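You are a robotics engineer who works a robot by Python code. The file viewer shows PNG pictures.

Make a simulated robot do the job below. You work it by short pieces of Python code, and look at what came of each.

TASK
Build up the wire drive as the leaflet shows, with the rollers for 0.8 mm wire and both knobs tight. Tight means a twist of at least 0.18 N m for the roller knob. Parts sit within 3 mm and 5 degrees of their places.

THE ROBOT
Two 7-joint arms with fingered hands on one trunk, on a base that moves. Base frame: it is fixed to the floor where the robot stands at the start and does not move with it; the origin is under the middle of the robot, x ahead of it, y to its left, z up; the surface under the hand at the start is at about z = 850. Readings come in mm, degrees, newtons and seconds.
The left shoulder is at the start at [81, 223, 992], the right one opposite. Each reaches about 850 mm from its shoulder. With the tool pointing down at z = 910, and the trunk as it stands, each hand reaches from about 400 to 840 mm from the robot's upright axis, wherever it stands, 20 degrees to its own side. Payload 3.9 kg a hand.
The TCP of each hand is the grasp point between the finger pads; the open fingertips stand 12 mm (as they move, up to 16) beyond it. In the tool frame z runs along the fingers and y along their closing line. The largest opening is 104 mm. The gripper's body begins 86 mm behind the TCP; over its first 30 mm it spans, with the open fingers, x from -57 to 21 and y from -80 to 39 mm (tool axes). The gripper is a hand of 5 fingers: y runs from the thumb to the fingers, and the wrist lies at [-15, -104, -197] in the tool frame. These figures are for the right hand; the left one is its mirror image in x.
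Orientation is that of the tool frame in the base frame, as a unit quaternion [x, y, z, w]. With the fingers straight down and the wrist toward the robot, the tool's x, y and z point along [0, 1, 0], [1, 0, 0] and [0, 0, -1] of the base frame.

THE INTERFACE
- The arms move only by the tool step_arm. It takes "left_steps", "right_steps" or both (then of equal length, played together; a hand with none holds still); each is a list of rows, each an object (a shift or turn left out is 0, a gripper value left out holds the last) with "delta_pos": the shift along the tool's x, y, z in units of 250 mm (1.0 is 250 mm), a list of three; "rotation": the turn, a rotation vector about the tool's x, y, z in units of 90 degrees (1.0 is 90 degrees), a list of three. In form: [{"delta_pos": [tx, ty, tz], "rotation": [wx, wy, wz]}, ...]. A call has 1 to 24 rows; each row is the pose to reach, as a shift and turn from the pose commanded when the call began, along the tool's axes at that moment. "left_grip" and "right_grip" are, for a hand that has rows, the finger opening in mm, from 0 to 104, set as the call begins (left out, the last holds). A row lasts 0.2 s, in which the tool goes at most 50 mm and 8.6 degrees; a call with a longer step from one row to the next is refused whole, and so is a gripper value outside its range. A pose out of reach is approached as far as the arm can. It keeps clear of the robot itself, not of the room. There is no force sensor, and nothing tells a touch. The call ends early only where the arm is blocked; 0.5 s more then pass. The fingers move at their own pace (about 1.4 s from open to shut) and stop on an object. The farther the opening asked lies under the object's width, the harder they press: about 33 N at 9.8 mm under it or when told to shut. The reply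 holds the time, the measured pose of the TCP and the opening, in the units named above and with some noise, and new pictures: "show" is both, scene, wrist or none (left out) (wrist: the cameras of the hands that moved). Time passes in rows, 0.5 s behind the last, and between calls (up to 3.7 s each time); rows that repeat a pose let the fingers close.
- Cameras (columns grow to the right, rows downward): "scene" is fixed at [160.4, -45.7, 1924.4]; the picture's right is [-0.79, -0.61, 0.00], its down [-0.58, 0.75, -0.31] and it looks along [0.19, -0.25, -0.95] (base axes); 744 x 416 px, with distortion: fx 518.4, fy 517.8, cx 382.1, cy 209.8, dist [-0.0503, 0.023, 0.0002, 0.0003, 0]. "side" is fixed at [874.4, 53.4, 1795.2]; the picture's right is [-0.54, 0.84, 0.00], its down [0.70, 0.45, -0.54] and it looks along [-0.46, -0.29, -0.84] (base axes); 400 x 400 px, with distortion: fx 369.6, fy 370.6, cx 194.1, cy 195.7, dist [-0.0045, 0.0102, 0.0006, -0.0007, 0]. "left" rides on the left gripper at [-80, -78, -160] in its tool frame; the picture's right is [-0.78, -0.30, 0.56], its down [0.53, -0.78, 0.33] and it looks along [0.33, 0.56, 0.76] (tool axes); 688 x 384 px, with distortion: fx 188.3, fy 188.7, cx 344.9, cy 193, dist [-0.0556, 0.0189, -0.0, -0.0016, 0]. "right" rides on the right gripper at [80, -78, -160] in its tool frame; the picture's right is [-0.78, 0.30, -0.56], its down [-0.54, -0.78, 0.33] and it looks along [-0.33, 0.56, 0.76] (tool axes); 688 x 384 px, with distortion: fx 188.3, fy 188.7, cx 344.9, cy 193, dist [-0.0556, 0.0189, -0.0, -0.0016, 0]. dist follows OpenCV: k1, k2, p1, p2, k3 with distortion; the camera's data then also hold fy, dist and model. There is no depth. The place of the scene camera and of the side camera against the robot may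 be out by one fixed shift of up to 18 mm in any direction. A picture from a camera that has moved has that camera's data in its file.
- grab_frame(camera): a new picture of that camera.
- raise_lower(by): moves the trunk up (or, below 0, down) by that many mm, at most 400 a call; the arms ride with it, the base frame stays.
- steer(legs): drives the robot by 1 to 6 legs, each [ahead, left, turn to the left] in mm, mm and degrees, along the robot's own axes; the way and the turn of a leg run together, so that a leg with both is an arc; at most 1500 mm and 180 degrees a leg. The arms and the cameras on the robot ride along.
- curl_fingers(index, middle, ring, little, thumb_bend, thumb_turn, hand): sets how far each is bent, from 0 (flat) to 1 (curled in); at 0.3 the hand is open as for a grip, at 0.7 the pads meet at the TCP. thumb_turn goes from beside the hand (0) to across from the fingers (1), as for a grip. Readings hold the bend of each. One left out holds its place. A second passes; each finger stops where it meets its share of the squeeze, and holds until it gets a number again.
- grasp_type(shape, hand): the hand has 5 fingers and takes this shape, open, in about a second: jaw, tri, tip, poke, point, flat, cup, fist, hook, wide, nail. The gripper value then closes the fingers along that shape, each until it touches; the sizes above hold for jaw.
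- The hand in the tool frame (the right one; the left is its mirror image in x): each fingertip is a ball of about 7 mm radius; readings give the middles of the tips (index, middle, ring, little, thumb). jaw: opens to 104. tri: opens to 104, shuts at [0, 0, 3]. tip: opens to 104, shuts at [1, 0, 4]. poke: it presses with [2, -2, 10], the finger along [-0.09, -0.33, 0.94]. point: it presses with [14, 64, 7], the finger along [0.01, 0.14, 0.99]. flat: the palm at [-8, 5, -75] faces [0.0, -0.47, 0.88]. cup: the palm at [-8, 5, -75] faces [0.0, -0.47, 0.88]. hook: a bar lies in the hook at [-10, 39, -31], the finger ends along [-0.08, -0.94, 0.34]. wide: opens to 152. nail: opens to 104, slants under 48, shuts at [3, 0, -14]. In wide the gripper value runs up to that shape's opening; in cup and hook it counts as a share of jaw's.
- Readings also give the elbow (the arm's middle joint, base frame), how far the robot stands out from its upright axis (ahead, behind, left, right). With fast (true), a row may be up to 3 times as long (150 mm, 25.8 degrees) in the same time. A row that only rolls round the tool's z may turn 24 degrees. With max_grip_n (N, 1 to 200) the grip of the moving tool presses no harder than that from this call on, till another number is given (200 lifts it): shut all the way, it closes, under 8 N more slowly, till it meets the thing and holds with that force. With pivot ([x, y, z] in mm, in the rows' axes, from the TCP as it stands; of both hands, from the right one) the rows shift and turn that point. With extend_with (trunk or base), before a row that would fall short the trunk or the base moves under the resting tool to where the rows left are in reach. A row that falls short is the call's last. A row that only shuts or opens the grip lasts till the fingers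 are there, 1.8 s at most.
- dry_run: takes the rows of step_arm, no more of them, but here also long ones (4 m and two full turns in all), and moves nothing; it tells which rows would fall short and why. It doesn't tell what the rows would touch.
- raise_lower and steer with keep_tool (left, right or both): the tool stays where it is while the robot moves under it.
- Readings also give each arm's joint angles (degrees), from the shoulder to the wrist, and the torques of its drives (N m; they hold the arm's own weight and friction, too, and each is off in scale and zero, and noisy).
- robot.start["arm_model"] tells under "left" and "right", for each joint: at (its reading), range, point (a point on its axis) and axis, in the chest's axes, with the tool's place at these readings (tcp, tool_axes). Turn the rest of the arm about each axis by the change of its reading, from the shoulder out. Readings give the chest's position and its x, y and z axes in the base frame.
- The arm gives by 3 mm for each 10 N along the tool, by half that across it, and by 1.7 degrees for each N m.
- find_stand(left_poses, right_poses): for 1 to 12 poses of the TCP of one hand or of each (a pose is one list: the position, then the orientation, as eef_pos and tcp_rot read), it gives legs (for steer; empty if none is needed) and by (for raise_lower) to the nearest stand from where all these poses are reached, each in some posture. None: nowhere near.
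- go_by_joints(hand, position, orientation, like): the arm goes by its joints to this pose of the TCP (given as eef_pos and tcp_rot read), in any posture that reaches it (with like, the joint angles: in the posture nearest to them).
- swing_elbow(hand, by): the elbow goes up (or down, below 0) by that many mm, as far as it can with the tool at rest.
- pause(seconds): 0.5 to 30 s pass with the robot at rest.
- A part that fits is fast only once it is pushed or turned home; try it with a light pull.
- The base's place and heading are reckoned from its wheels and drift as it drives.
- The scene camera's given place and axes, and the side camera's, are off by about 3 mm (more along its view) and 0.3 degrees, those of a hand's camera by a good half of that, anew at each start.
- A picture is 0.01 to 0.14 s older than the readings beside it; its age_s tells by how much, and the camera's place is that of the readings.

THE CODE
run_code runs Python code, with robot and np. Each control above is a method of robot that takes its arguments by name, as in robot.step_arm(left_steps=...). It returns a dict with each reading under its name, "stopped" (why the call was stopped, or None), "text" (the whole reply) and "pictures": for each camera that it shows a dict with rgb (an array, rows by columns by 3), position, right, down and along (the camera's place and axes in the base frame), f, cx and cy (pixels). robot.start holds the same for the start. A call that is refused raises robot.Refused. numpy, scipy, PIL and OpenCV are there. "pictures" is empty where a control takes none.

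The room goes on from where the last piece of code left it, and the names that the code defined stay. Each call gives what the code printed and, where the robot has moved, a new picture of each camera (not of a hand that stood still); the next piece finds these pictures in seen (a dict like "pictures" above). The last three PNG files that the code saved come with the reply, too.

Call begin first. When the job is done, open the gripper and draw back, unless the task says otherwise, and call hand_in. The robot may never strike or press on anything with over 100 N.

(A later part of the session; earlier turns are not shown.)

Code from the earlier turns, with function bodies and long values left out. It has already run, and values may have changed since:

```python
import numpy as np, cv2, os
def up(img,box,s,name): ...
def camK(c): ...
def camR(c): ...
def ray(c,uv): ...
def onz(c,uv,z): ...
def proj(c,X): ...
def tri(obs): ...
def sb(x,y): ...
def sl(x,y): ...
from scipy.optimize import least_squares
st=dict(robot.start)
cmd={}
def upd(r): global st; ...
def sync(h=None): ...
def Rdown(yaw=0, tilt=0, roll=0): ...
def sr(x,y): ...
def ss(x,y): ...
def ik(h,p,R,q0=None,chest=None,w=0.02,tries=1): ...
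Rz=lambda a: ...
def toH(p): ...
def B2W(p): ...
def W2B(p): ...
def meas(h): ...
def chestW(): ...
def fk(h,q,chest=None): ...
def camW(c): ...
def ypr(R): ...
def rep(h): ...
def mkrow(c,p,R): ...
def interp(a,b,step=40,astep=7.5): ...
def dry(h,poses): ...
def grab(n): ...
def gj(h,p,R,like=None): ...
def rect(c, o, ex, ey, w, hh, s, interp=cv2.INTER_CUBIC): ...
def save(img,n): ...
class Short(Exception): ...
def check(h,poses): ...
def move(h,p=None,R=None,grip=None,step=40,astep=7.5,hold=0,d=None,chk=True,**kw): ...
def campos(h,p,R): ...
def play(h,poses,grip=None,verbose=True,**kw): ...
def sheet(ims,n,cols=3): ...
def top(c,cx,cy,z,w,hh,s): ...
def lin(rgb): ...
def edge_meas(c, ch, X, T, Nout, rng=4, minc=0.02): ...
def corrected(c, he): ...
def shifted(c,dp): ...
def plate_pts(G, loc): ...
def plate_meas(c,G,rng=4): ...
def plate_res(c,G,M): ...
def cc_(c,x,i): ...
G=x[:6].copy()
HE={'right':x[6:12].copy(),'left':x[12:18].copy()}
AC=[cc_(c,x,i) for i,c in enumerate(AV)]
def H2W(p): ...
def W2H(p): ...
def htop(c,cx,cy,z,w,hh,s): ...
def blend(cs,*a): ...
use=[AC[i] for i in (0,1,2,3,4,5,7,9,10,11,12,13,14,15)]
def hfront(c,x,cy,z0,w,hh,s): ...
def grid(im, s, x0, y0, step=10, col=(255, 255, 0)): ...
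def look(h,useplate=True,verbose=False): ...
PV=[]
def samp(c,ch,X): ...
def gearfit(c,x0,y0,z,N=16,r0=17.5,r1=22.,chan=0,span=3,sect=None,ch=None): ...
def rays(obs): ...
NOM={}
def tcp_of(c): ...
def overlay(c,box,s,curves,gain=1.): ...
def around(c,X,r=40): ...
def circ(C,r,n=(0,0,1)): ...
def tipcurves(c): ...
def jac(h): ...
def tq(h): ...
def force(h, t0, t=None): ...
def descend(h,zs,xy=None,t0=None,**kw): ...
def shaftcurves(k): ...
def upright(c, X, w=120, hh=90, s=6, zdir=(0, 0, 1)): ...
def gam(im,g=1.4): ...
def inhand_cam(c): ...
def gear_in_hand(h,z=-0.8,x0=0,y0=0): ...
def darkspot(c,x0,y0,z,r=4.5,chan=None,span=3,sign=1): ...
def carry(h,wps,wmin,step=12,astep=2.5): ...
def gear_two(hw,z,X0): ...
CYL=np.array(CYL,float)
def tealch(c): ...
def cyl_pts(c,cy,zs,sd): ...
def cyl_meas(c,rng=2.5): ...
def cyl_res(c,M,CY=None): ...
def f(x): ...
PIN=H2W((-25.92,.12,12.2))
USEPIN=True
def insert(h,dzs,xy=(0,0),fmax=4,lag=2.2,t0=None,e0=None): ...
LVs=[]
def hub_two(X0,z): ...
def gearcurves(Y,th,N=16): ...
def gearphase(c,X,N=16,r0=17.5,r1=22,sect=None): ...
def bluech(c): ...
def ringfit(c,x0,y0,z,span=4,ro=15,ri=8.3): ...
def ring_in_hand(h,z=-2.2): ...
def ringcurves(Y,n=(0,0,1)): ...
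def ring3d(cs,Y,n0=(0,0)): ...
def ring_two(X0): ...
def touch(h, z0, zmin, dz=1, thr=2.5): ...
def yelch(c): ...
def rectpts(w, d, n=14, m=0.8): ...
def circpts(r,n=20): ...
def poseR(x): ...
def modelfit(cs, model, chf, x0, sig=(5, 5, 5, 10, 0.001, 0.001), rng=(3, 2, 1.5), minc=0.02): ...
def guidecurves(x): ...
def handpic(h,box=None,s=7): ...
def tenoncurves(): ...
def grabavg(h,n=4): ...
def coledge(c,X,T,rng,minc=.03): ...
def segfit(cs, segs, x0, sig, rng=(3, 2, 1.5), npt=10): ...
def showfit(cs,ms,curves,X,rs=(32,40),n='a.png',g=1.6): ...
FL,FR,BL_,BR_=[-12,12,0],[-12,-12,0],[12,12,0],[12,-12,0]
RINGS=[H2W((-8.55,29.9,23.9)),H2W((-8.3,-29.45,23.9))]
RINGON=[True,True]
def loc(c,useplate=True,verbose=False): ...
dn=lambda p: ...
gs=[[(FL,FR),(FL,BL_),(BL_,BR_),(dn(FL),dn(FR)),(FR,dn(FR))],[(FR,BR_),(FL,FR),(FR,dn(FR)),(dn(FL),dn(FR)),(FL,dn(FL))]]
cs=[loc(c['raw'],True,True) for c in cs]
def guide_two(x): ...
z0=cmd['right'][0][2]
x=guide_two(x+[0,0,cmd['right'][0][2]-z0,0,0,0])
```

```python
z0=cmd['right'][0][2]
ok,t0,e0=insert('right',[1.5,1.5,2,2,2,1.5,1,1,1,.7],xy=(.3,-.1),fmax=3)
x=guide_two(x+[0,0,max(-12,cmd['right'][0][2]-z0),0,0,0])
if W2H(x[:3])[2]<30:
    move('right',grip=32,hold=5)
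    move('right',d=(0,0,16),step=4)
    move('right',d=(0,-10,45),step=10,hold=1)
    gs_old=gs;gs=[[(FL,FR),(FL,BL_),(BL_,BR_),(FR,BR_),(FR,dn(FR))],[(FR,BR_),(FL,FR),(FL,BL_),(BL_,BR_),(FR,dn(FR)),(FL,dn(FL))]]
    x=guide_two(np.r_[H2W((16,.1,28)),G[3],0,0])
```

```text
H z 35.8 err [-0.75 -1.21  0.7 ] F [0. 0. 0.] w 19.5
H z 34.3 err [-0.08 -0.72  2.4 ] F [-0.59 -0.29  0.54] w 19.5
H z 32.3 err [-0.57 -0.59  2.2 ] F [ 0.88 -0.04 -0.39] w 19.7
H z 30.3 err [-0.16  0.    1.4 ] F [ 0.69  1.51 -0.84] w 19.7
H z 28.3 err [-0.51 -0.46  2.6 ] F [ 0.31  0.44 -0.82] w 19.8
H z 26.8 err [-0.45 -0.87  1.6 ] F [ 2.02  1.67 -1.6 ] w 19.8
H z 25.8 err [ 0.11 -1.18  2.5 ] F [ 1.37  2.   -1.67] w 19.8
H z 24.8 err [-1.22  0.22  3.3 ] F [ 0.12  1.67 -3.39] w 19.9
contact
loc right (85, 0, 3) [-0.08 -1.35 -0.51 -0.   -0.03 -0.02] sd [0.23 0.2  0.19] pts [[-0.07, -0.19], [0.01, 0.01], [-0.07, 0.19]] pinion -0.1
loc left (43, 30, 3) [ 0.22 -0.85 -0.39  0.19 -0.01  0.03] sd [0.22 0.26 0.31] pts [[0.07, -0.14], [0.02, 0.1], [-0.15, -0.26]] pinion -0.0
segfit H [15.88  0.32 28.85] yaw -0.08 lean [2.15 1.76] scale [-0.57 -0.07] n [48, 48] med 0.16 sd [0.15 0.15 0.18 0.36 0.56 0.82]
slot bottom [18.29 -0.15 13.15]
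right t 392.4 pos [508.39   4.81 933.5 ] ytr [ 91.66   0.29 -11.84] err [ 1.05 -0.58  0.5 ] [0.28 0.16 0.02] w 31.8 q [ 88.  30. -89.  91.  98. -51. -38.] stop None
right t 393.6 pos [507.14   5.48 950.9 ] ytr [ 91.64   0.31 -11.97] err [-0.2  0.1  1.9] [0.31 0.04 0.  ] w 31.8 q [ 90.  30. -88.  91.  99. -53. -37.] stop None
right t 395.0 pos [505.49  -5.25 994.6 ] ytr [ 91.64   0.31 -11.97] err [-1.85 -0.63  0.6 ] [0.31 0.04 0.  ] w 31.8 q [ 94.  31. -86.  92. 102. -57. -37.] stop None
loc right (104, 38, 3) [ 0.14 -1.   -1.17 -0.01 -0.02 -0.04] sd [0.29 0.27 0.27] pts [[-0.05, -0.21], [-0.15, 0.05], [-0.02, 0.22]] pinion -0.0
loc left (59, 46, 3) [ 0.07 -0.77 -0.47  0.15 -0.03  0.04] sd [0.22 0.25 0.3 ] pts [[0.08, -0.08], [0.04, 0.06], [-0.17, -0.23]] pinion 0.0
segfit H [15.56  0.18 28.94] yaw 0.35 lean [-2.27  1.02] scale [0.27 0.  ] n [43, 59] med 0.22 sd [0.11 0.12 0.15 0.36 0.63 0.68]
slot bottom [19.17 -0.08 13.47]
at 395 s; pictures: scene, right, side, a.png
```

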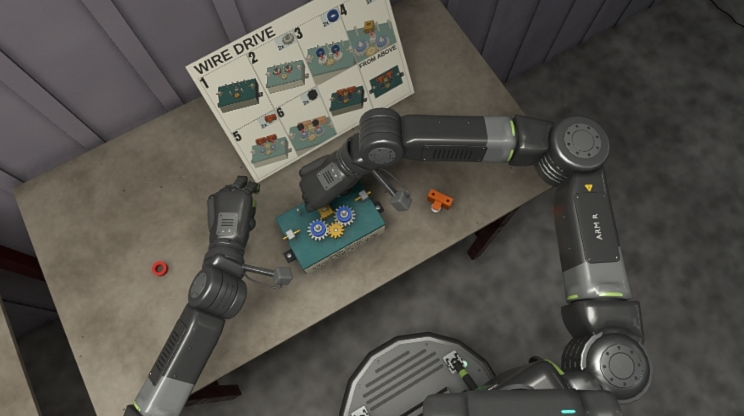

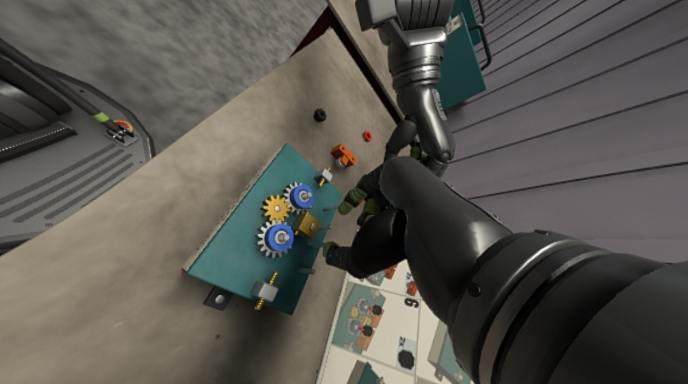

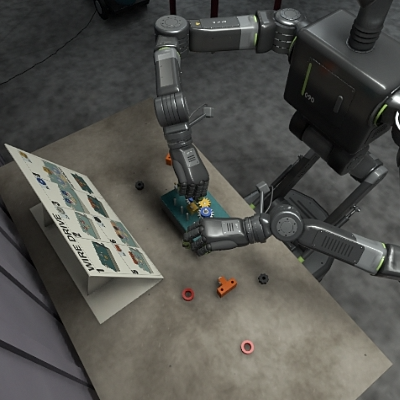

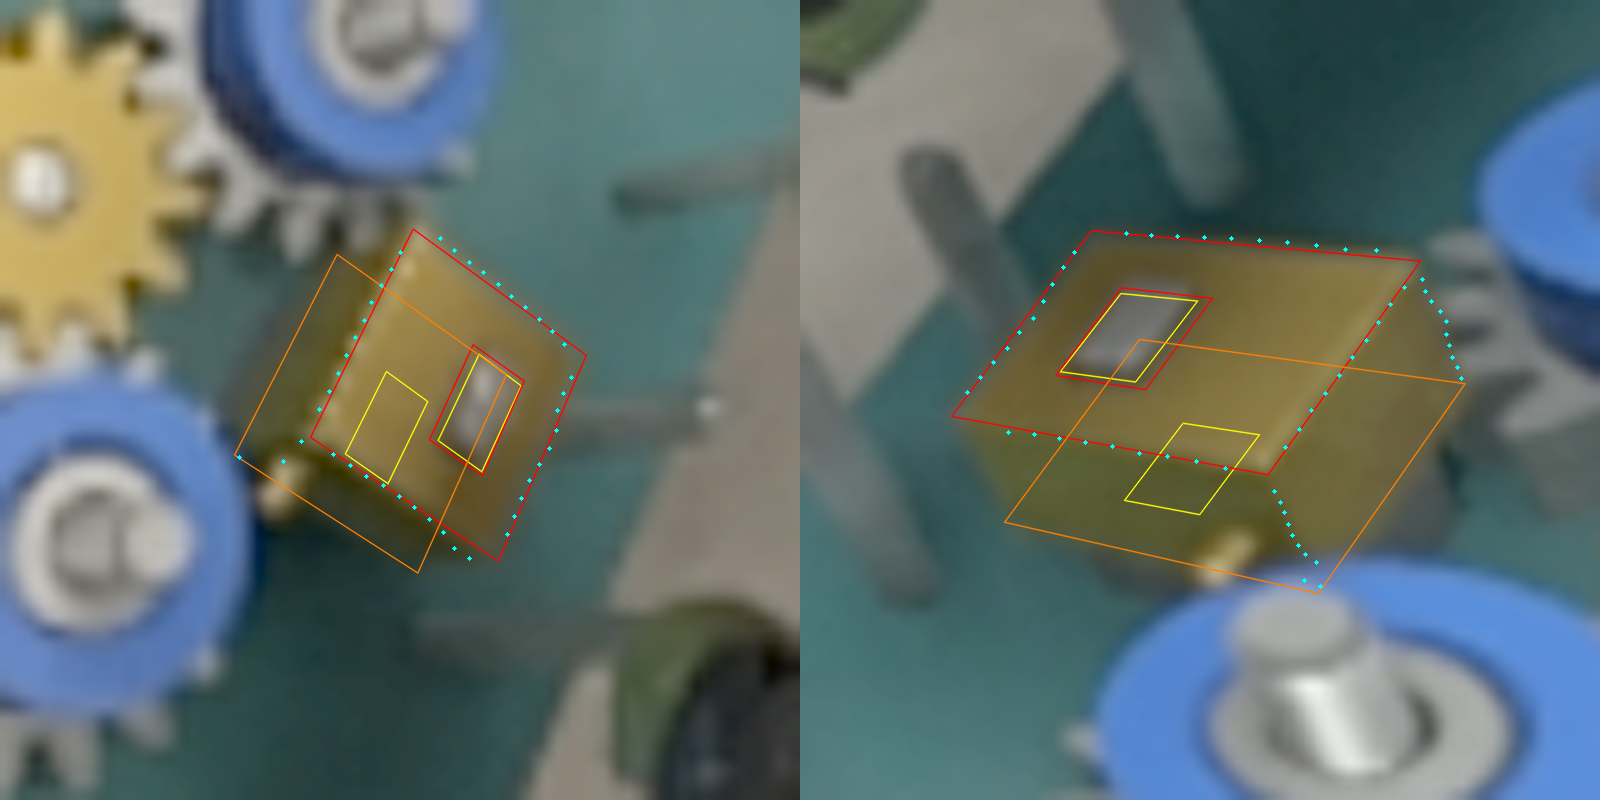

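```python
def orch(c):
    im=lin(c['rgb']);return im[...,0]-im[...,2]
a,b=rectpts(52,17);a2,b2=circpts(3.5)
k=~((b[:,0]<0)&(np.abs(a[:,1])<9));ARM=[(a[k],b[k]),(a2+[0,17,0],-b2),(a2+[0,-17,0],-b2)]
r=modelfit(PV[:5],ARM,orch,[429.3,-228.8,880,-55.8,0,0]);print(r);xaR=r[0]
def armcurves(x):
    R=poseR(x);q=lambda x0,x1,w,z=0:R.apply(np.array([[x1,w/2,z],[x1,-w/2,z],[x0,-w/2,z],[x0,w/2,z],[x1,w/2,z]]))+x[:3];n=R.apply([0,0,1.])
    return [(q(-8.5,8.5,52),(0,255,255)),(q(-8.5,8.5,52,-30),(0,128,255))]+[(circ(R.apply([0,s*17,0])+x[:3],3.5,n),(0,255,255)) for s in(1,-1)]
def ptop(c,x,z,w=80,hh=70,s=7,cx=-10):
    R=poseR(x);return grid(rect(c,R.apply([cx+hh/2,w/2,z])+x[:3],R.apply([0,-1,0]),R.apply([-1,0,0]),w,hh,s),s,w/2,cx+hh/2)
cl=LVs[2];print(onz(cl,[(460,113),(484,132)],880))
h1,h2=onz(cl,[(460,113),(484,132)],880);d=h1-h2;x0=np.r_[(h1+h2)/2,np.degrees(np.arctan2(d[1],d[0]))+90,0,0];print(x0)
r=modelfit(LVs+[AC[12],AC[11]],ARM,orch,x0);print(r);xaL=r[0]
sheet([ptop(PV[1],xaR,0),ptop(PV[1],xaR,-8),ptop(PV[4],xaR,-8),ptop(LVs[2],xaL,0),ptop(AC[8],xaL,0),ptop(AC[11],xaL,0)],'a.png',3)
R=poseR(xaL);save(grid(rect(AC[8],R.apply([20,0,10])+xaL[:3],R.apply([-1,0,0]),(0,0,-1),65,50,12),12,20,10),'b.png')
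for roll in(10,20,25,30):
    print(roll,ik('left',H2W((38,30,45)),Rdown(-89.5,0,roll),np.array([100,30,-95,100,-100,45,-160.])))
```

```text
(array([ 429.01, -229.21,  880.99,  -55.65,    0.  ,    0.  ]), [42, 12, 12, 36, 16, 20, 50, 19, 17, 50, 20, 20, 50, 20, 20], array([-0.94, -0.01, -0.16, -0.25,  0.08,  0.49, -0.05,  1.07,  0.67,  0.24,  1.  ,  0.33,  0.45,  0.88,  0.56]), np.float64(0.20026461107640592))
[[560.75 216.95 880.  ]
 [527.01 216.11 880.  ]]
[543.88 216.53 880.    91.43   0.     0.  ]
(array([545.16, 216.38, 878.3 ,  91.53,   0.  ,   0.  ]), [47, 15, 15, 50, 20, 20, 50, 20, 20, 16, 7, 0, 20, 3, 6], array([-0.22,  0.  ,  0.11,  0.38,  0.43,  0.45,  0.4 ,  0.69,  0.7 ,  1.59, -0.94,  0.  ,  0.06,  0.06,  0.06]), np.float64(0.20531756947841356))
10 (array([ 124.31,   13.84, -147.  ,   87.48, -164.  ,  -26.46, -103.67]), np.float64(18.95799709210399), np.float64(1.4779288903810084e-12))
20 (array([ 127.14,   14.13, -147.  ,   95.04, -164.  ,  -14.14, -109.25]), np.float64(8.323125672303714), np.float64(5.400124791776761e-13))
25 (array([ 128.24,   13.88, -147.  ,   98.13, -164.  ,   -8.48, -111.59]), np.float64(1.994115015137474), np.float64(2.5579538487363607e-13))
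30 (array([ 128.37,   14.74, -146.34,  101.63, -137.21,   -2.11, -141.86]), np.float64(0.091781361720986), np.float64(0.6648237170590505))
at 395 s; pictures: a.png, b.png
```

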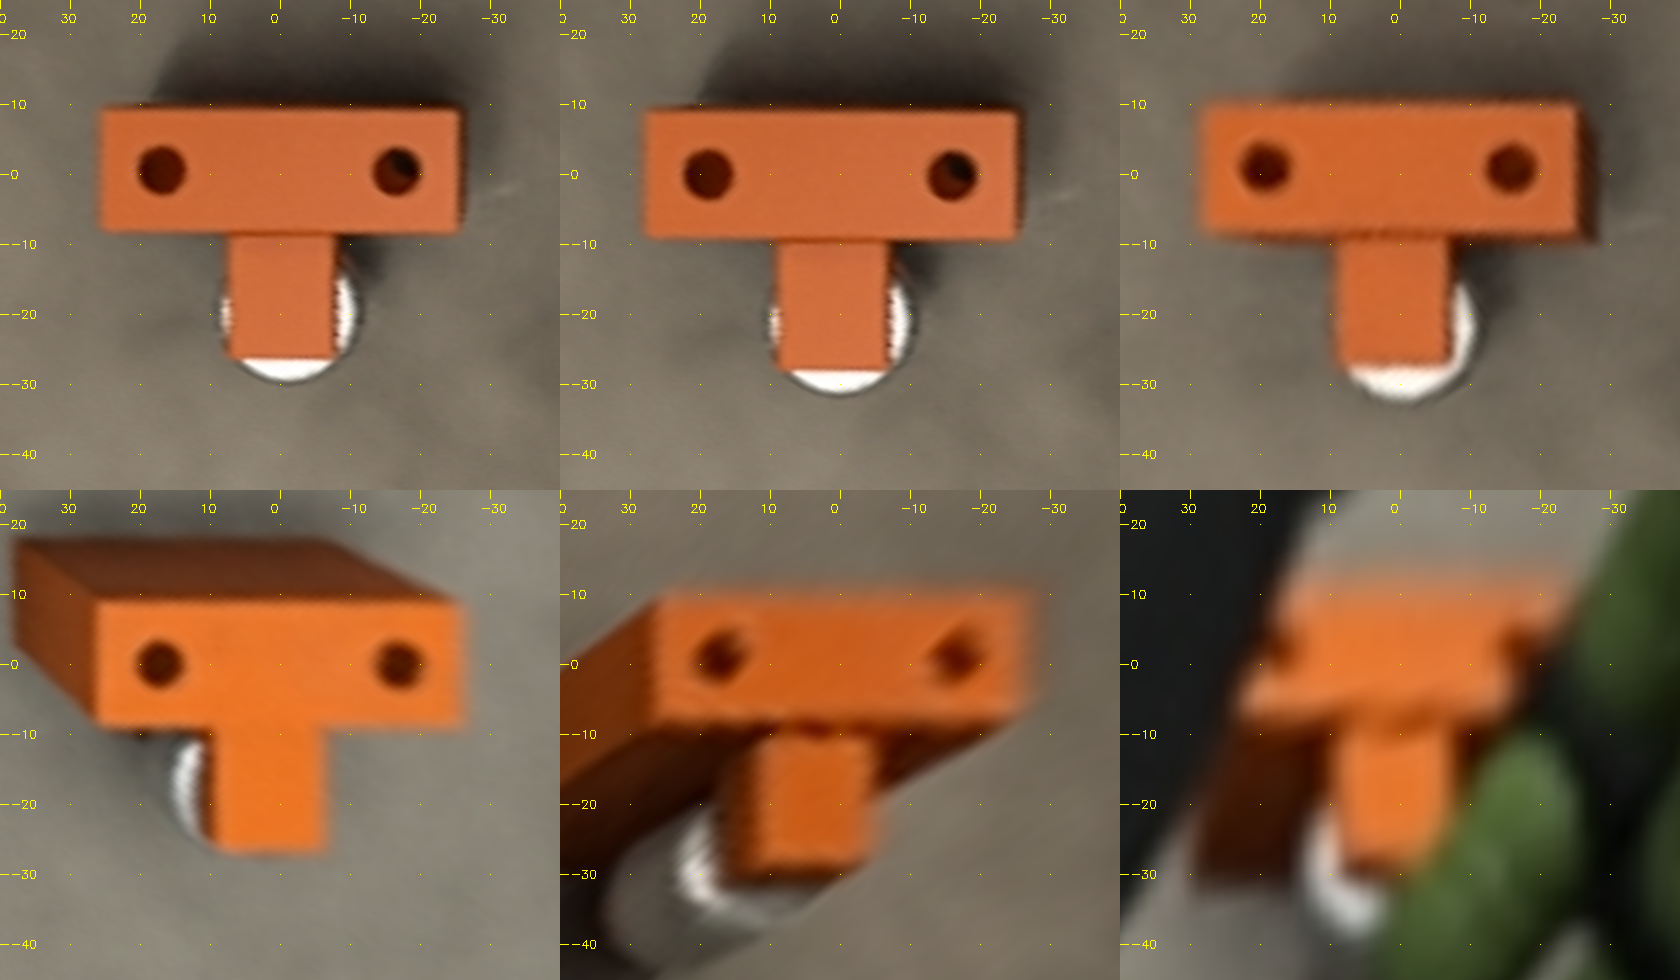

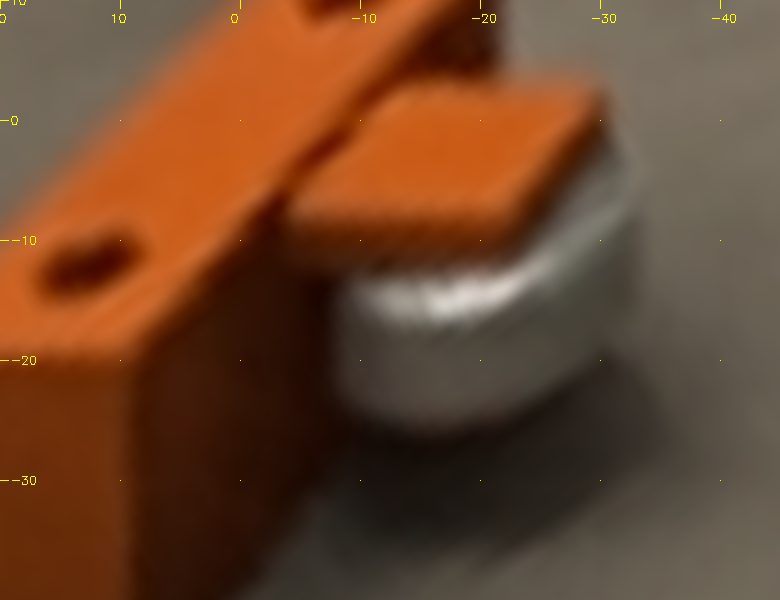

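```python
def yawrange(h,p,roll=0,tilt=0,mmin=4):
    q00=np.array([95,35,-95,105,-115,70,-105.] if h=='left' else [88,35,-82,110,58,-80,65.]);out=[]
    for sgn in(1,-1):
        q=q00;last=None
        for yaw in np.arange(0,181,10)*sgn:
            q,e,m=ik(h,np.array(p,float),Rdown(yaw,tilt,roll),q)
            if e>1 or m<mmin:break
            last=(int(yaw),q.round(0).tolist())
        out.append(last)
    return out
for h,p,roll in[('left',(545,216,878),0),('left',(545,216,878),-20),('left',(545,216,878),20),('left',H2W((38,30,45)),0),('left',H2W((38,30,45)),-20),('left',(385,100,878),0),('left',(385,100,878),20),('right',(545,216,878),0),('right',(385,100,878),0),('right',(385,100,878),-12),('right',H2W((38,30,45)),-12)]:
    print(h,np.round(p),roll,yawrange(h,p,roll))
```

```text
left [545 216 878] 0 [(140, [94.0, 8.0, -118.0, 41.0, -75.0, 109.0, -11.0]), (-30, [89.0, 51.0, -100.0, 97.0, -108.0, 42.0, -157.0])]
left [545 216 878] -20 [(150, [94.0, 5.0, -121.0, 46.0, -80.0, 109.0, 13.0]), (-20, [73.0, 54.0, -80.0, 90.0, -93.0, 44.0, -162.0])]
left [545 216 878] 20 [(100, [93.0, 5.0, -119.0, 38.0, -85.0, 110.0, -58.0]), (-50, [101.0, 49.0, -118.0, 103.0, -122.0, 34.0, -163.0])]
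left [528.  33. 953.] 0 [(100, [104.0, -11.0, -117.0, 48.0, -79.0, 109.0, -28.0]), (-50, [96.0, 30.0, -96.0, 93.0, -98.0, 50.0, -163.0])]
left [528.  33. 953.] -20 [(120, [103.0, -14.0, -119.0, 50.0, -81.0, 111.0, 3.0]), (-40, [82.0, 32.0, -80.0, 88.0, -90.0, 54.0, -162.0])]
left [385 100 878] 0 [(180, [95.0, 20.0, -109.0, 84.0, -54.0, 92.0, 57.0]), (-60, [93.0, 50.0, -107.0, 123.0, -113.0, 40.0, -159.0])]
left [385 100 878] 20 [(180, [89.0, 32.0, -101.0, 88.0, -52.0, 86.0, 44.0]), (-90, [119.0, 38.0, -143.0, 126.0, -136.0, 13.0, -159.0])]
right [545 216 878] 0 [None, None]
right [385 100 878] 0 [(180, [84.0, -7.0, -93.0, 57.0, 117.0, -99.0, -114.0]), (-70, [99.0, -19.0, -112.0, 77.0, 91.0, -104.0, 164.0])]
right [385 100 878] -12 [(180, [81.0, 0.0, -88.0, 66.0, 116.0, -93.0, -118.0]), (-40, [98.0, -18.0, -111.0, 81.0, 82.0, -103.0, 134.0])]
right [528.  33. 953.] -12 [(160, [89.0, -3.0, -80.0, 31.0, 116.0, -105.0, -125.0]), (-70, [100.0, -17.0, -110.0, 41.0, 87.0, -111.0, 119.0])]
at 395 s; pictures: none, as the robot has not moved
```

```python
cmd['right']=(cmd['right'][0]+[-.6,-.5,1.8],cmd['right'][1])
a,b=rectpts(52,18);a2,b2=circpts(3.5)
k=~((b[:,0]<0)&(np.abs(a[:,1])<9));ARM=[(a[k],b[k]),(a2+[0,17,0],-b2),(a2+[0,-17,0],-b2)]
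def armcurves(x):
    R=poseR(x);q=lambda x0,x1,w,z=0:R.apply(np.array([[x1,w/2,z],[x1,-w/2,z],[x0,-w/2,z],[x0,w/2,z],[x1,w/2,z]]))+x[:3];n=R.apply([0,0,1.])
    return [(q(-9,9,52),(0,255,255)),(q(-9,9,52,-30),(0,128,255))]+[(circ(R.apply([0,s*17,0])+x[:3],3.5,n),(0,255,255)) for s in(1,-1)]
Rp=Rdown(xaR[3]+90,0,-12);fw=Rz(xaR[3]).apply([1,0,0]);ax=Rz(xaR[3]+90).apply([1,0,0])
pa=xaR[:3]-fw*3.7+ax*1.0
move('right',(460,-170,985),Rdown(55,0,-12),grip=68)
move('right',(pa[0],pa[1],930),Rp,hold=1)
move('right',(pa[0],pa[1],897),step=10,hold=1)
c=look('right',False);r=modelfit([c],ARM,orch,np.r_[xaR[:2],880,xaR[3:]],sig=(5,5,1e-3,10,1e-3,1e-3));print(r,tcp_of(c)[0],pa)
save(overlay(c,(280,160,410,290),7,armcurves(r[0])+tipcurves(c),1.4),'a.png')
```

```text
right t 396.6 pos [ 459.28 -170.87  982.4 ] ytr [ 55.23   0.2  -11.91] err [-0.72 -0.87 -2.6 ] [ 0.22 -0.04  0.27] w 66.2 q [ 96.  61. -90. 120.  77. -55.   5.] stop None
right t 398.3 pos [ 428.76 -225.86  929.9 ] ytr [ 34.59   0.31 -11.54] err [ 1.02 -0.27 -0.1 ] [0.55 0.01 0.3 ] w 66.2 q [ 91.  70. -96. 130.  55. -57.  33.] stop None
right t 399.5 pos [ 428.16 -224.92  895.7 ] ytr [ 34.42   0.4  -11.63] err [ 0.42  0.67 -1.3 ] [ 0.52 -0.12  0.15] w 66.2 q [ 86.  69. -98. 128.  49. -54.  35.] stop None
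(array([ 429.75, -227.  ,  880.  ,  -55.71,    0.  ,    0.  ]), [50, 20, 20], array([-0.01,  0.88,  0.57]), np.float64(0.06643155523480244)) [ 429.1  -223.69  895.35] [ 427.75 -225.59  880.99]
at 400 s; pictures: scene, right, side, a.png
```

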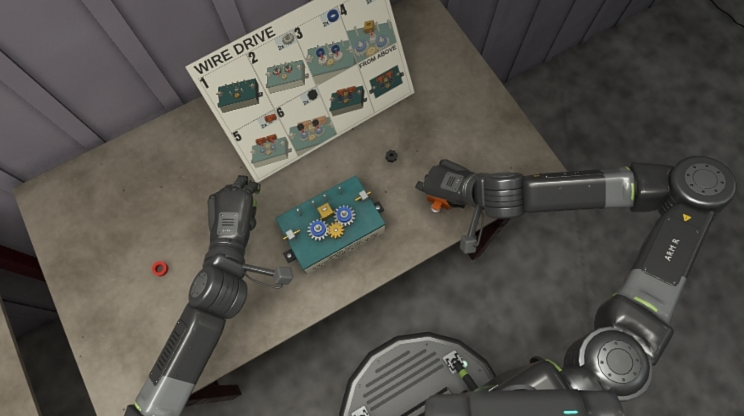

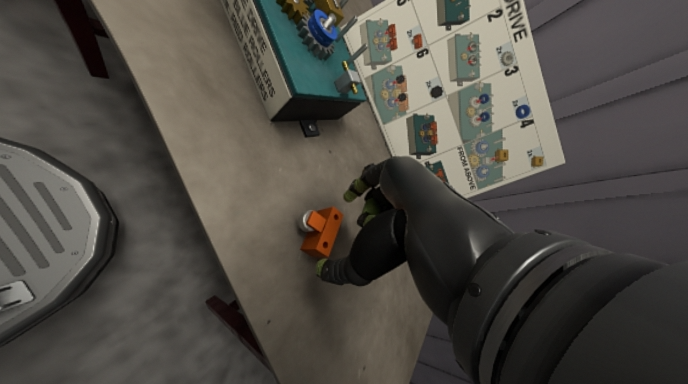

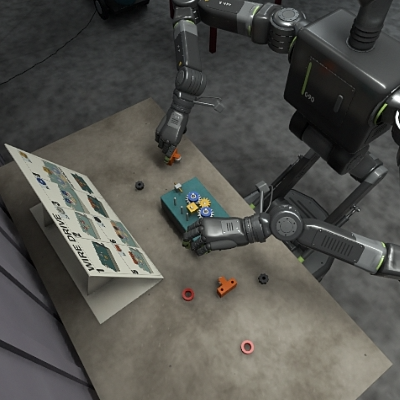

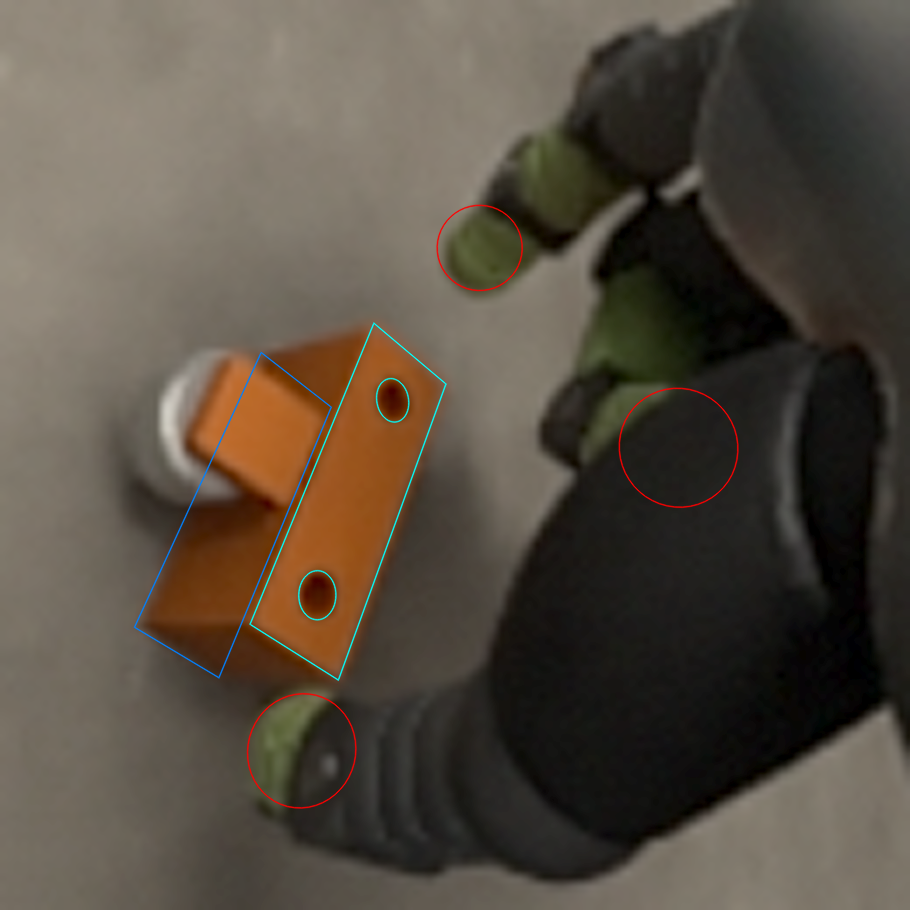

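```python
def arm_in_hand(h,roll,x0=None,show=True):
    c=grab(h);p,R=NOM[h];R0=Rdown(90,0,roll);ci=dict(c);ci['position']=R0.apply(p);ci['right'],ci['down'],ci['along']=(R0*R).as_matrix().T
    x0=np.array([3.7,-1,2,0,0,0.]) if x0 is None else x0
    P1=[-9,26,0];P2=[-9,-26,0];P3=[9,26,0];P4=[9,-26,0];D=lambda p:[p[0],p[1],-30]
    r=modelfit([ci],ARM,orch,x0,sig=(5,5,1e-3,10,1e-3,1e-3))[0]
    return r,overlay(ci,around(ci,r[:3]-[0,0,10],45),5.5,armcurves(r),1.5)
move('right',d=(-.6,.3,-18),step=5,hold=1)
r,im=arm_in_hand('right',-12);print(r);ims=[im]
move('right',grip=0,hold=6,max_grip_n=10)
r,im=arm_in_hand('right',-12,r);print(r,np.array(st['right_fingertips'])[[0,4]].ravel());ims.append(im)
move('right',d=(0,0,4.5),step=2,hold=1)
for i in range(4):
    r,im=arm_in_hand('right',-12,r);ims.append(im);print(st['t'],r,st['right_width'],np.array(st['right_fingertips'])[[0,4]].ravel());upd(robot.pause(seconds=2))
sheet(ims,'a.png',3)
```

```text
right t 400.8 pos [ 427.14 -222.96  877.6 ] ytr [ 34.42   0.4  -11.63] err [-0.    2.33 -1.4 ] [ 0.52 -0.12  0.15] w 66.2 q [ 84.  68. -99. 128.  45. -52.  37.] stop None
[ 5.71 -0.21  2.    0.64 -0.    0.  ]
right t 403.0 pos [ 427.23 -222.92  877.6 ] ytr [ 34.42   0.42 -11.47] err [ 0.09  2.37 -1.4 ] [ 0.67 -0.04  0.15] w 46.2 q [ 84.  68. -99. 128.  45. -52.  37.] stop None
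[ 5.47 -0.53  2.    0.84 -0.    0.  ] [ -0.2  29.5   4.6   1.  -31.9   3.6]
right t 404.1 pos [ 427.73 -224.12  880.8 ] ytr [ 34.42   0.42 -11.47] err [ 0.58  1.16 -2.7 ] [ 0.67 -0.04  0.15] w 46.0 q [ 84.  68. -98. 128.  46. -53.  36.] stop None
404.1 [ 5.37 -0.64  2.    0.77 -0.    0.  ] 46.0 [ -0.2  29.5   4.6   1.  -31.9   3.6]
406.1 [ 5.34 -0.69  2.    0.79 -0.    0.  ] 46.0 [ -0.2  29.5   4.6   1.  -31.9   3.6]
408.1 [ 4.96 -0.68  2.   -0.78 -0.    0.  ] 44.9 [  0.5  30.2   4.1   0.8 -31.6   3.1]
410.1 [ 5.53 -0.37  2.    0.54 -0.    0.  ] 45.2 [  0.5  30.2   4.1   0.2 -31.6   3.7]
at 412 s; pictures: scene, right, side, a.png
```

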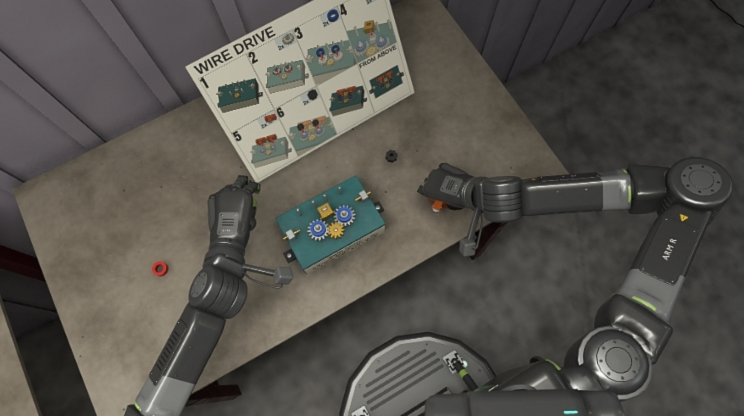

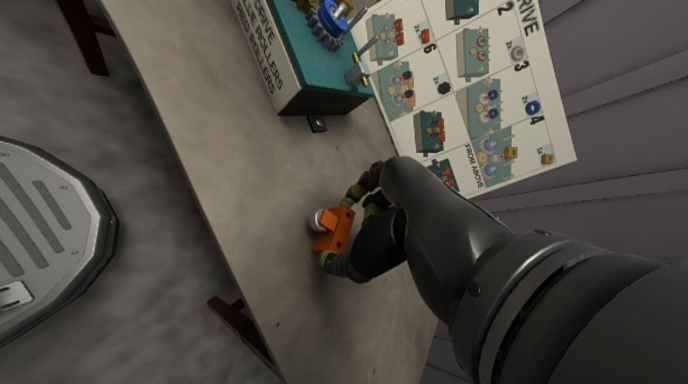

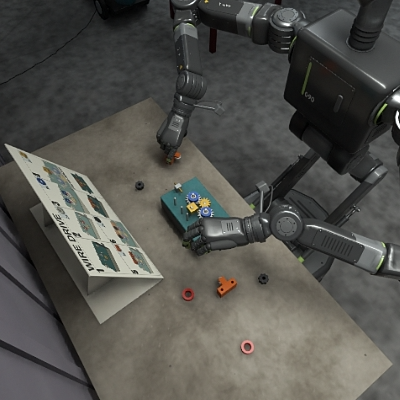

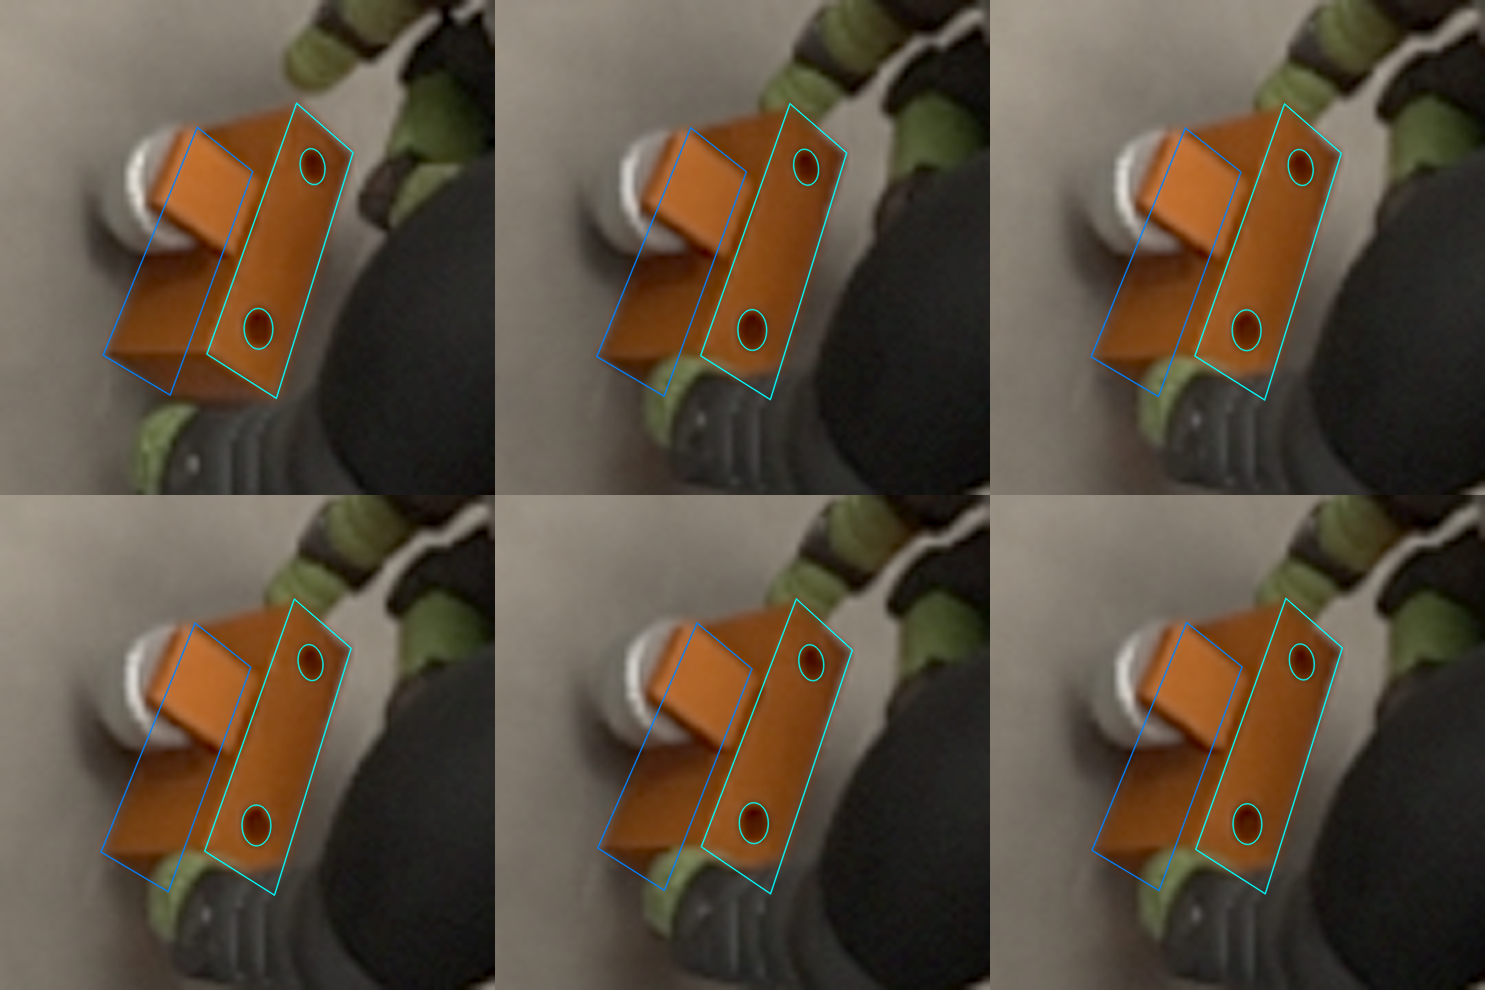

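```python
Rg=Rdown(90.0,0,-12)
carry('right',[((430,-222,930),cmd['right'][1])],40,step=8)
carry('right',[((480,-130,986),Rdown(62,0,-12)),(H2W((36,-29.3,78)),Rg)],40,step=10)
move('right',d=(0,0,-6),step=3,hold=1)
def pincurves(ks=(2,3,4,5)):
    return [(circ(H2W((CYL[k,0],CYL[k,1],z)),3),(255,255,0)) for k in ks for z in(0,36)]
cs=[loc(grabavg('right',2),True,True),loc(grabavg('left',2),True,True)]
x0=np.r_[H2W((41,-29.85,W2H(cmd['right'][0])[2]+1)),G[3],0,0];print(W2H(x0[:3]))
sheet([overlay(c,around(c,x0[:3]-[0,0,22],r),400/r,pincurves()+armcurves(x0),1.6) for c,r in zip(cs,(50,50))],'a.png',2)
```

```text
right t 413.7 pos [ 428.76 -220.57  928.7 ] ytr [ 34.58   0.38 -11.63] err [-1.24  1.43 -1.3 ] [ 0.52 -0.1   0.31] w 45.8 q [ 94.  69. -98. 130.  56. -57.  34.] stop None
right t 416.7 pos [ 480.72 -127.49  985.1 ] ytr [ 61.7    0.41 -11.86] err [ 0.72  2.51 -0.9 ] [ 0.42 -0.07 -0.21] w 45.9 q [102.  53. -95. 114.  84. -52.  -0.] stop None
right t 420.1 pos [526.86 -25.99 985.4 ] ytr [ 89.91   0.13 -11.91] err [ 0.15  0.82 -0.8 ] [ 0.13  0.09 -0.06] w 45.8 q [ 96.  32. -88.  89. 105. -56. -41.] stop None
right t 420.8 pos [526.67 -26.06 980.  ] ytr [ 89.92   0.11 -11.79] err [-0.03  0.74 -0.2 ] [ 0.11  0.21 -0.06] w 45.8 q [ 95.  33. -89.  89. 105. -56. -41.] stop None
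loc right (65, 24, 3) [ 0.71 -1.   -0.09 -0.02 -0.02 -0.02] sd [0.3  0.31 0.47] pts [[0.09, -0.05], [-0.15, -0.04], [0.02, 0.08]] pinion -0.0
loc left (60, 50, 3) [-1.54 -0.37 -0.5   0.17  0.04  0.18] sd [0.28 0.26 0.3 ] pts [[0.03, -0.16], [0.12, 0.11], [-0.15, -0.29]] pinion -0.2
[ 41.   -29.85  73.  ]
at 421 s; pictures: scene, right, side, a.png
```

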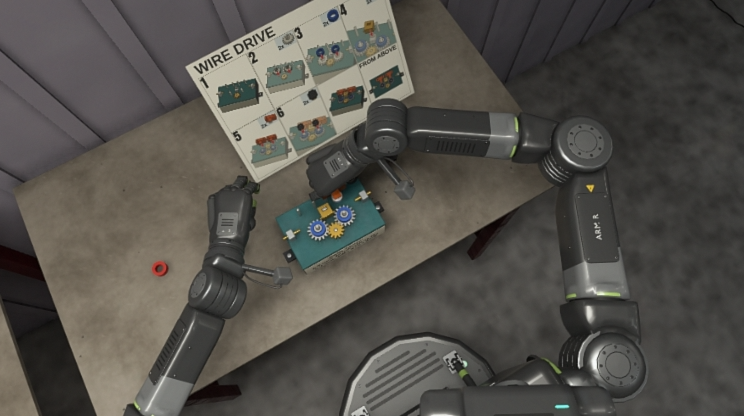

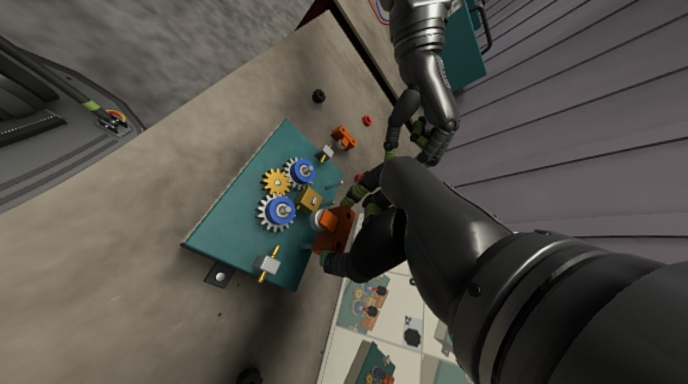

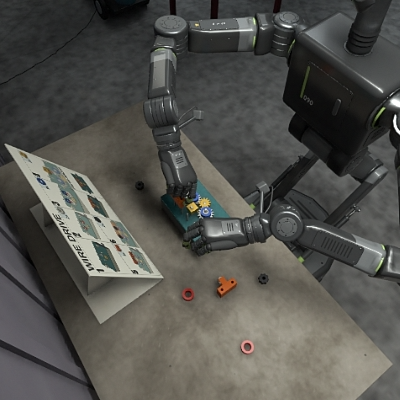

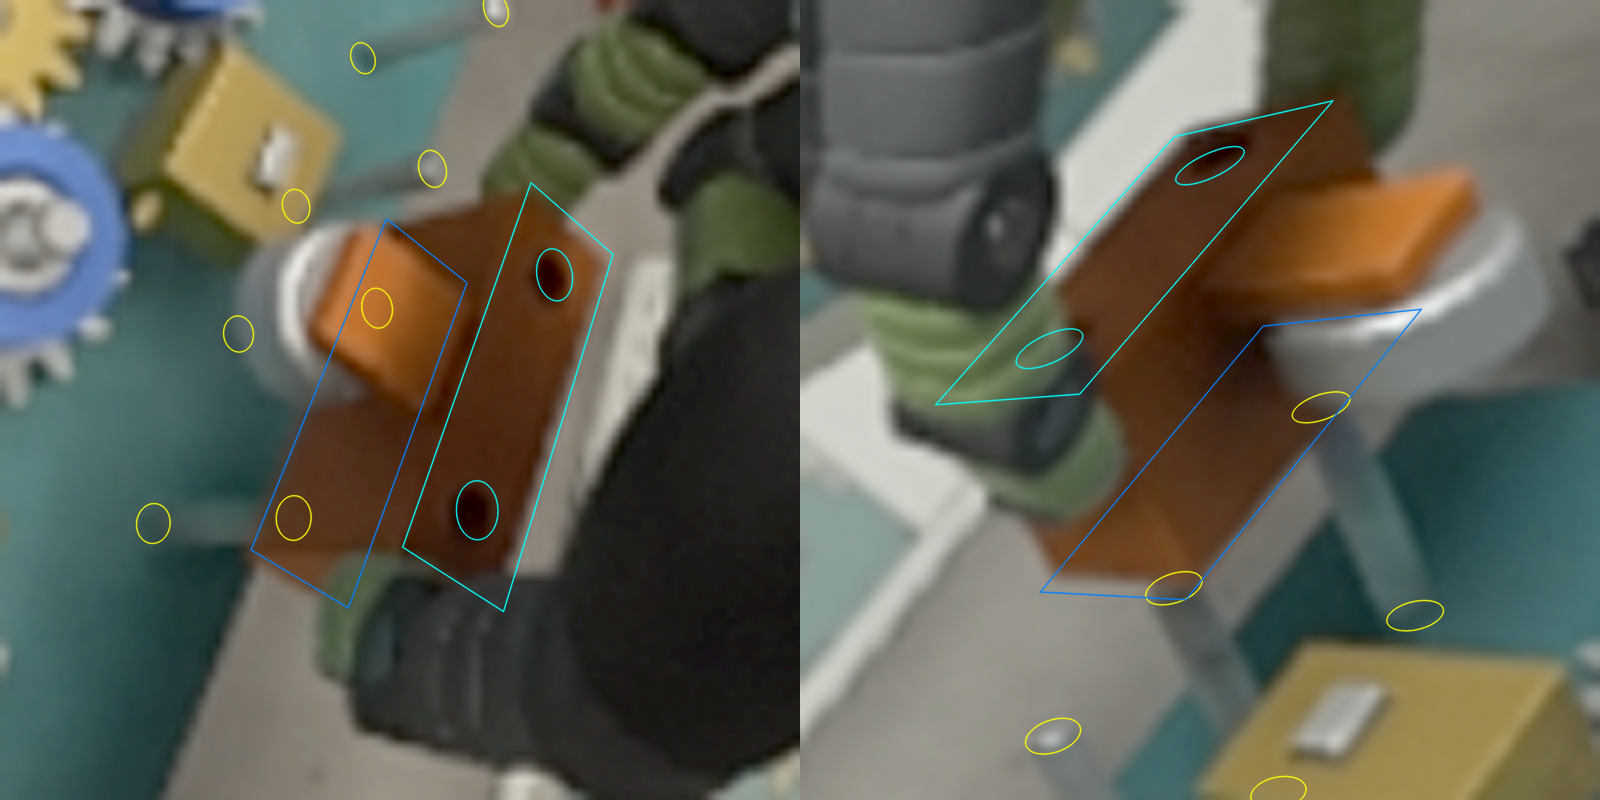

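```python
def segfit(cs,segs,x0,sig,rng=(3,2,1.5),npt=10):
    x0=np.array(x0,float);x=x0.copy();sig=np.array(sig,float);mod=[]
    for sg in segs:
        Ps=[];Ts=[];Ns=[]
        for e in sg:
            if isinstance(e[0],str):
                a,b=circpts(e[2],16);Ps.append(a+e[1]);Ts.append(np.cross(b,[0,0,1]));Ns.append(b)
            else:
                A,B=np.array(e[0],float),np.array(e[1],float);u=np.linspace(.1,.9,npt)[:,None];Ps.append(A+(B-A)*u);Ts.append(np.tile((B-A)/np.linalg.norm(B-A),(npt,1)));Ns.append(np.zeros((npt,3)))
        mod.append((np.vstack(Ps),np.vstack(Ts),np.vstack(Ns)))
    for rg in rng:
        R=poseR(x);ms=[]
        for c,(Pm,T,N) in zip(cs,mod):
            uv,nn,ok=coledge(c,R.apply(Pm)+x[:3],R.apply(T),rg);ms.append((c,Pm[ok],uv[ok],nn[ok],N[ok]))
        def f(p):
            R=poseR(p);return np.concatenate([((proj(c,R.apply(Pm*[1+p[6],1+p[6],1+p[7]]+N*p[8+i])+p[:3])-uv)*nn).sum(1)/.35 for i,(c,Pm,uv,nn,N) in enumerate(ms)]+[(p[:6]-x0)/sig,p[6:8]/[.005,.01],p[8:]/.4])
        s=least_squares(f,np.r_[x,0,0,np.zeros(len(cs))],loss='cauchy');x=s.x[:6]
    sd=np.sqrt(np.diag(np.linalg.inv(s.jac.T@s.jac)))
    print('segfit H',W2H(x[:3]),'yaw',round(x[3]-G[3],2),'lean',x[4:],'scale',s.x[6:8]*100,s.x[8:],'n',[len(m[1]) for m in ms],'med',round(np.median(np.abs(s.fun))*.35,2),'sd',sd[:6])
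    return x,ms
asR=[[((9,26,0),(9,-18,0)),((-9,26,0),(9,26,0)),((-9,-26,-30),(-9,-10,-30)),((-9,26,0),(-9,26,-24)),((-9,-26,-30),(-3,-26,-30)),('c',(0,17,0),3.5),('c',(0,-17,0),3.5)],
     [((9,-26,0),(9,0,0)),((-9,-26,0),(9,-26,0)),((-9,-26,0),(-9,-26,-10)),((-9,26,-30),(9,26,-30)),((-9,26,-30),(-9,-8,-30)),((9,26,-20),(9,26,-30)),('c',(0,-17,0),3.5)]]
def arm_two(x,segs,ks=(2,3,4,5),rs=(50,50)):
    cs=[loc(grabavg('right',2),True,True),loc(grabavg('left',2),True,True)]
    x,ms=segfit(cs,segs,x,(3,3,3,4,4,2),rng=(3.5,2,1.5))
    R=poseR(x);print('holes, lower ends',W2H(R.apply([[0,17,-30],[0,-17,-30]])+x[:3]).ravel())
    showfit(cs,ms,pincurves(ks)+armcurves(x),x[:3]-[0,0,18],rs);return x
x=arm_two(x0+[-.5,-1,1,0,0,0],asR)
```

```text
loc right (65, 24, 3) [ 0.71 -1.02 -0.05 -0.02 -0.02 -0.02] sd [0.3  0.3  0.47] pts [[0.08, -0.05], [-0.14, -0.04], [0.02, 0.08]] pinion -0.0
loc left (61, 50, 3) [-1.51 -0.3  -0.59  0.14  0.04  0.16] sd [0.28 0.25 0.3 ] pts [[0.04, -0.12], [0.12, 0.08], [-0.16, -0.28]] pinion -0.1
segfit H [ 40.5  -31.12  72.76] yaw -1.04 lean [3.94 0.54] scale [-0.52 -7.49] [-0.22 -0.78] n [79, 52] med 0.19 sd [0.16 0.13 0.15 0.38 0.78 0.39]
holes, lower ends [ 38.74 -14.39  42.67  38.14 -48.38  43.01]
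at 421 s; pictures: a.png
```

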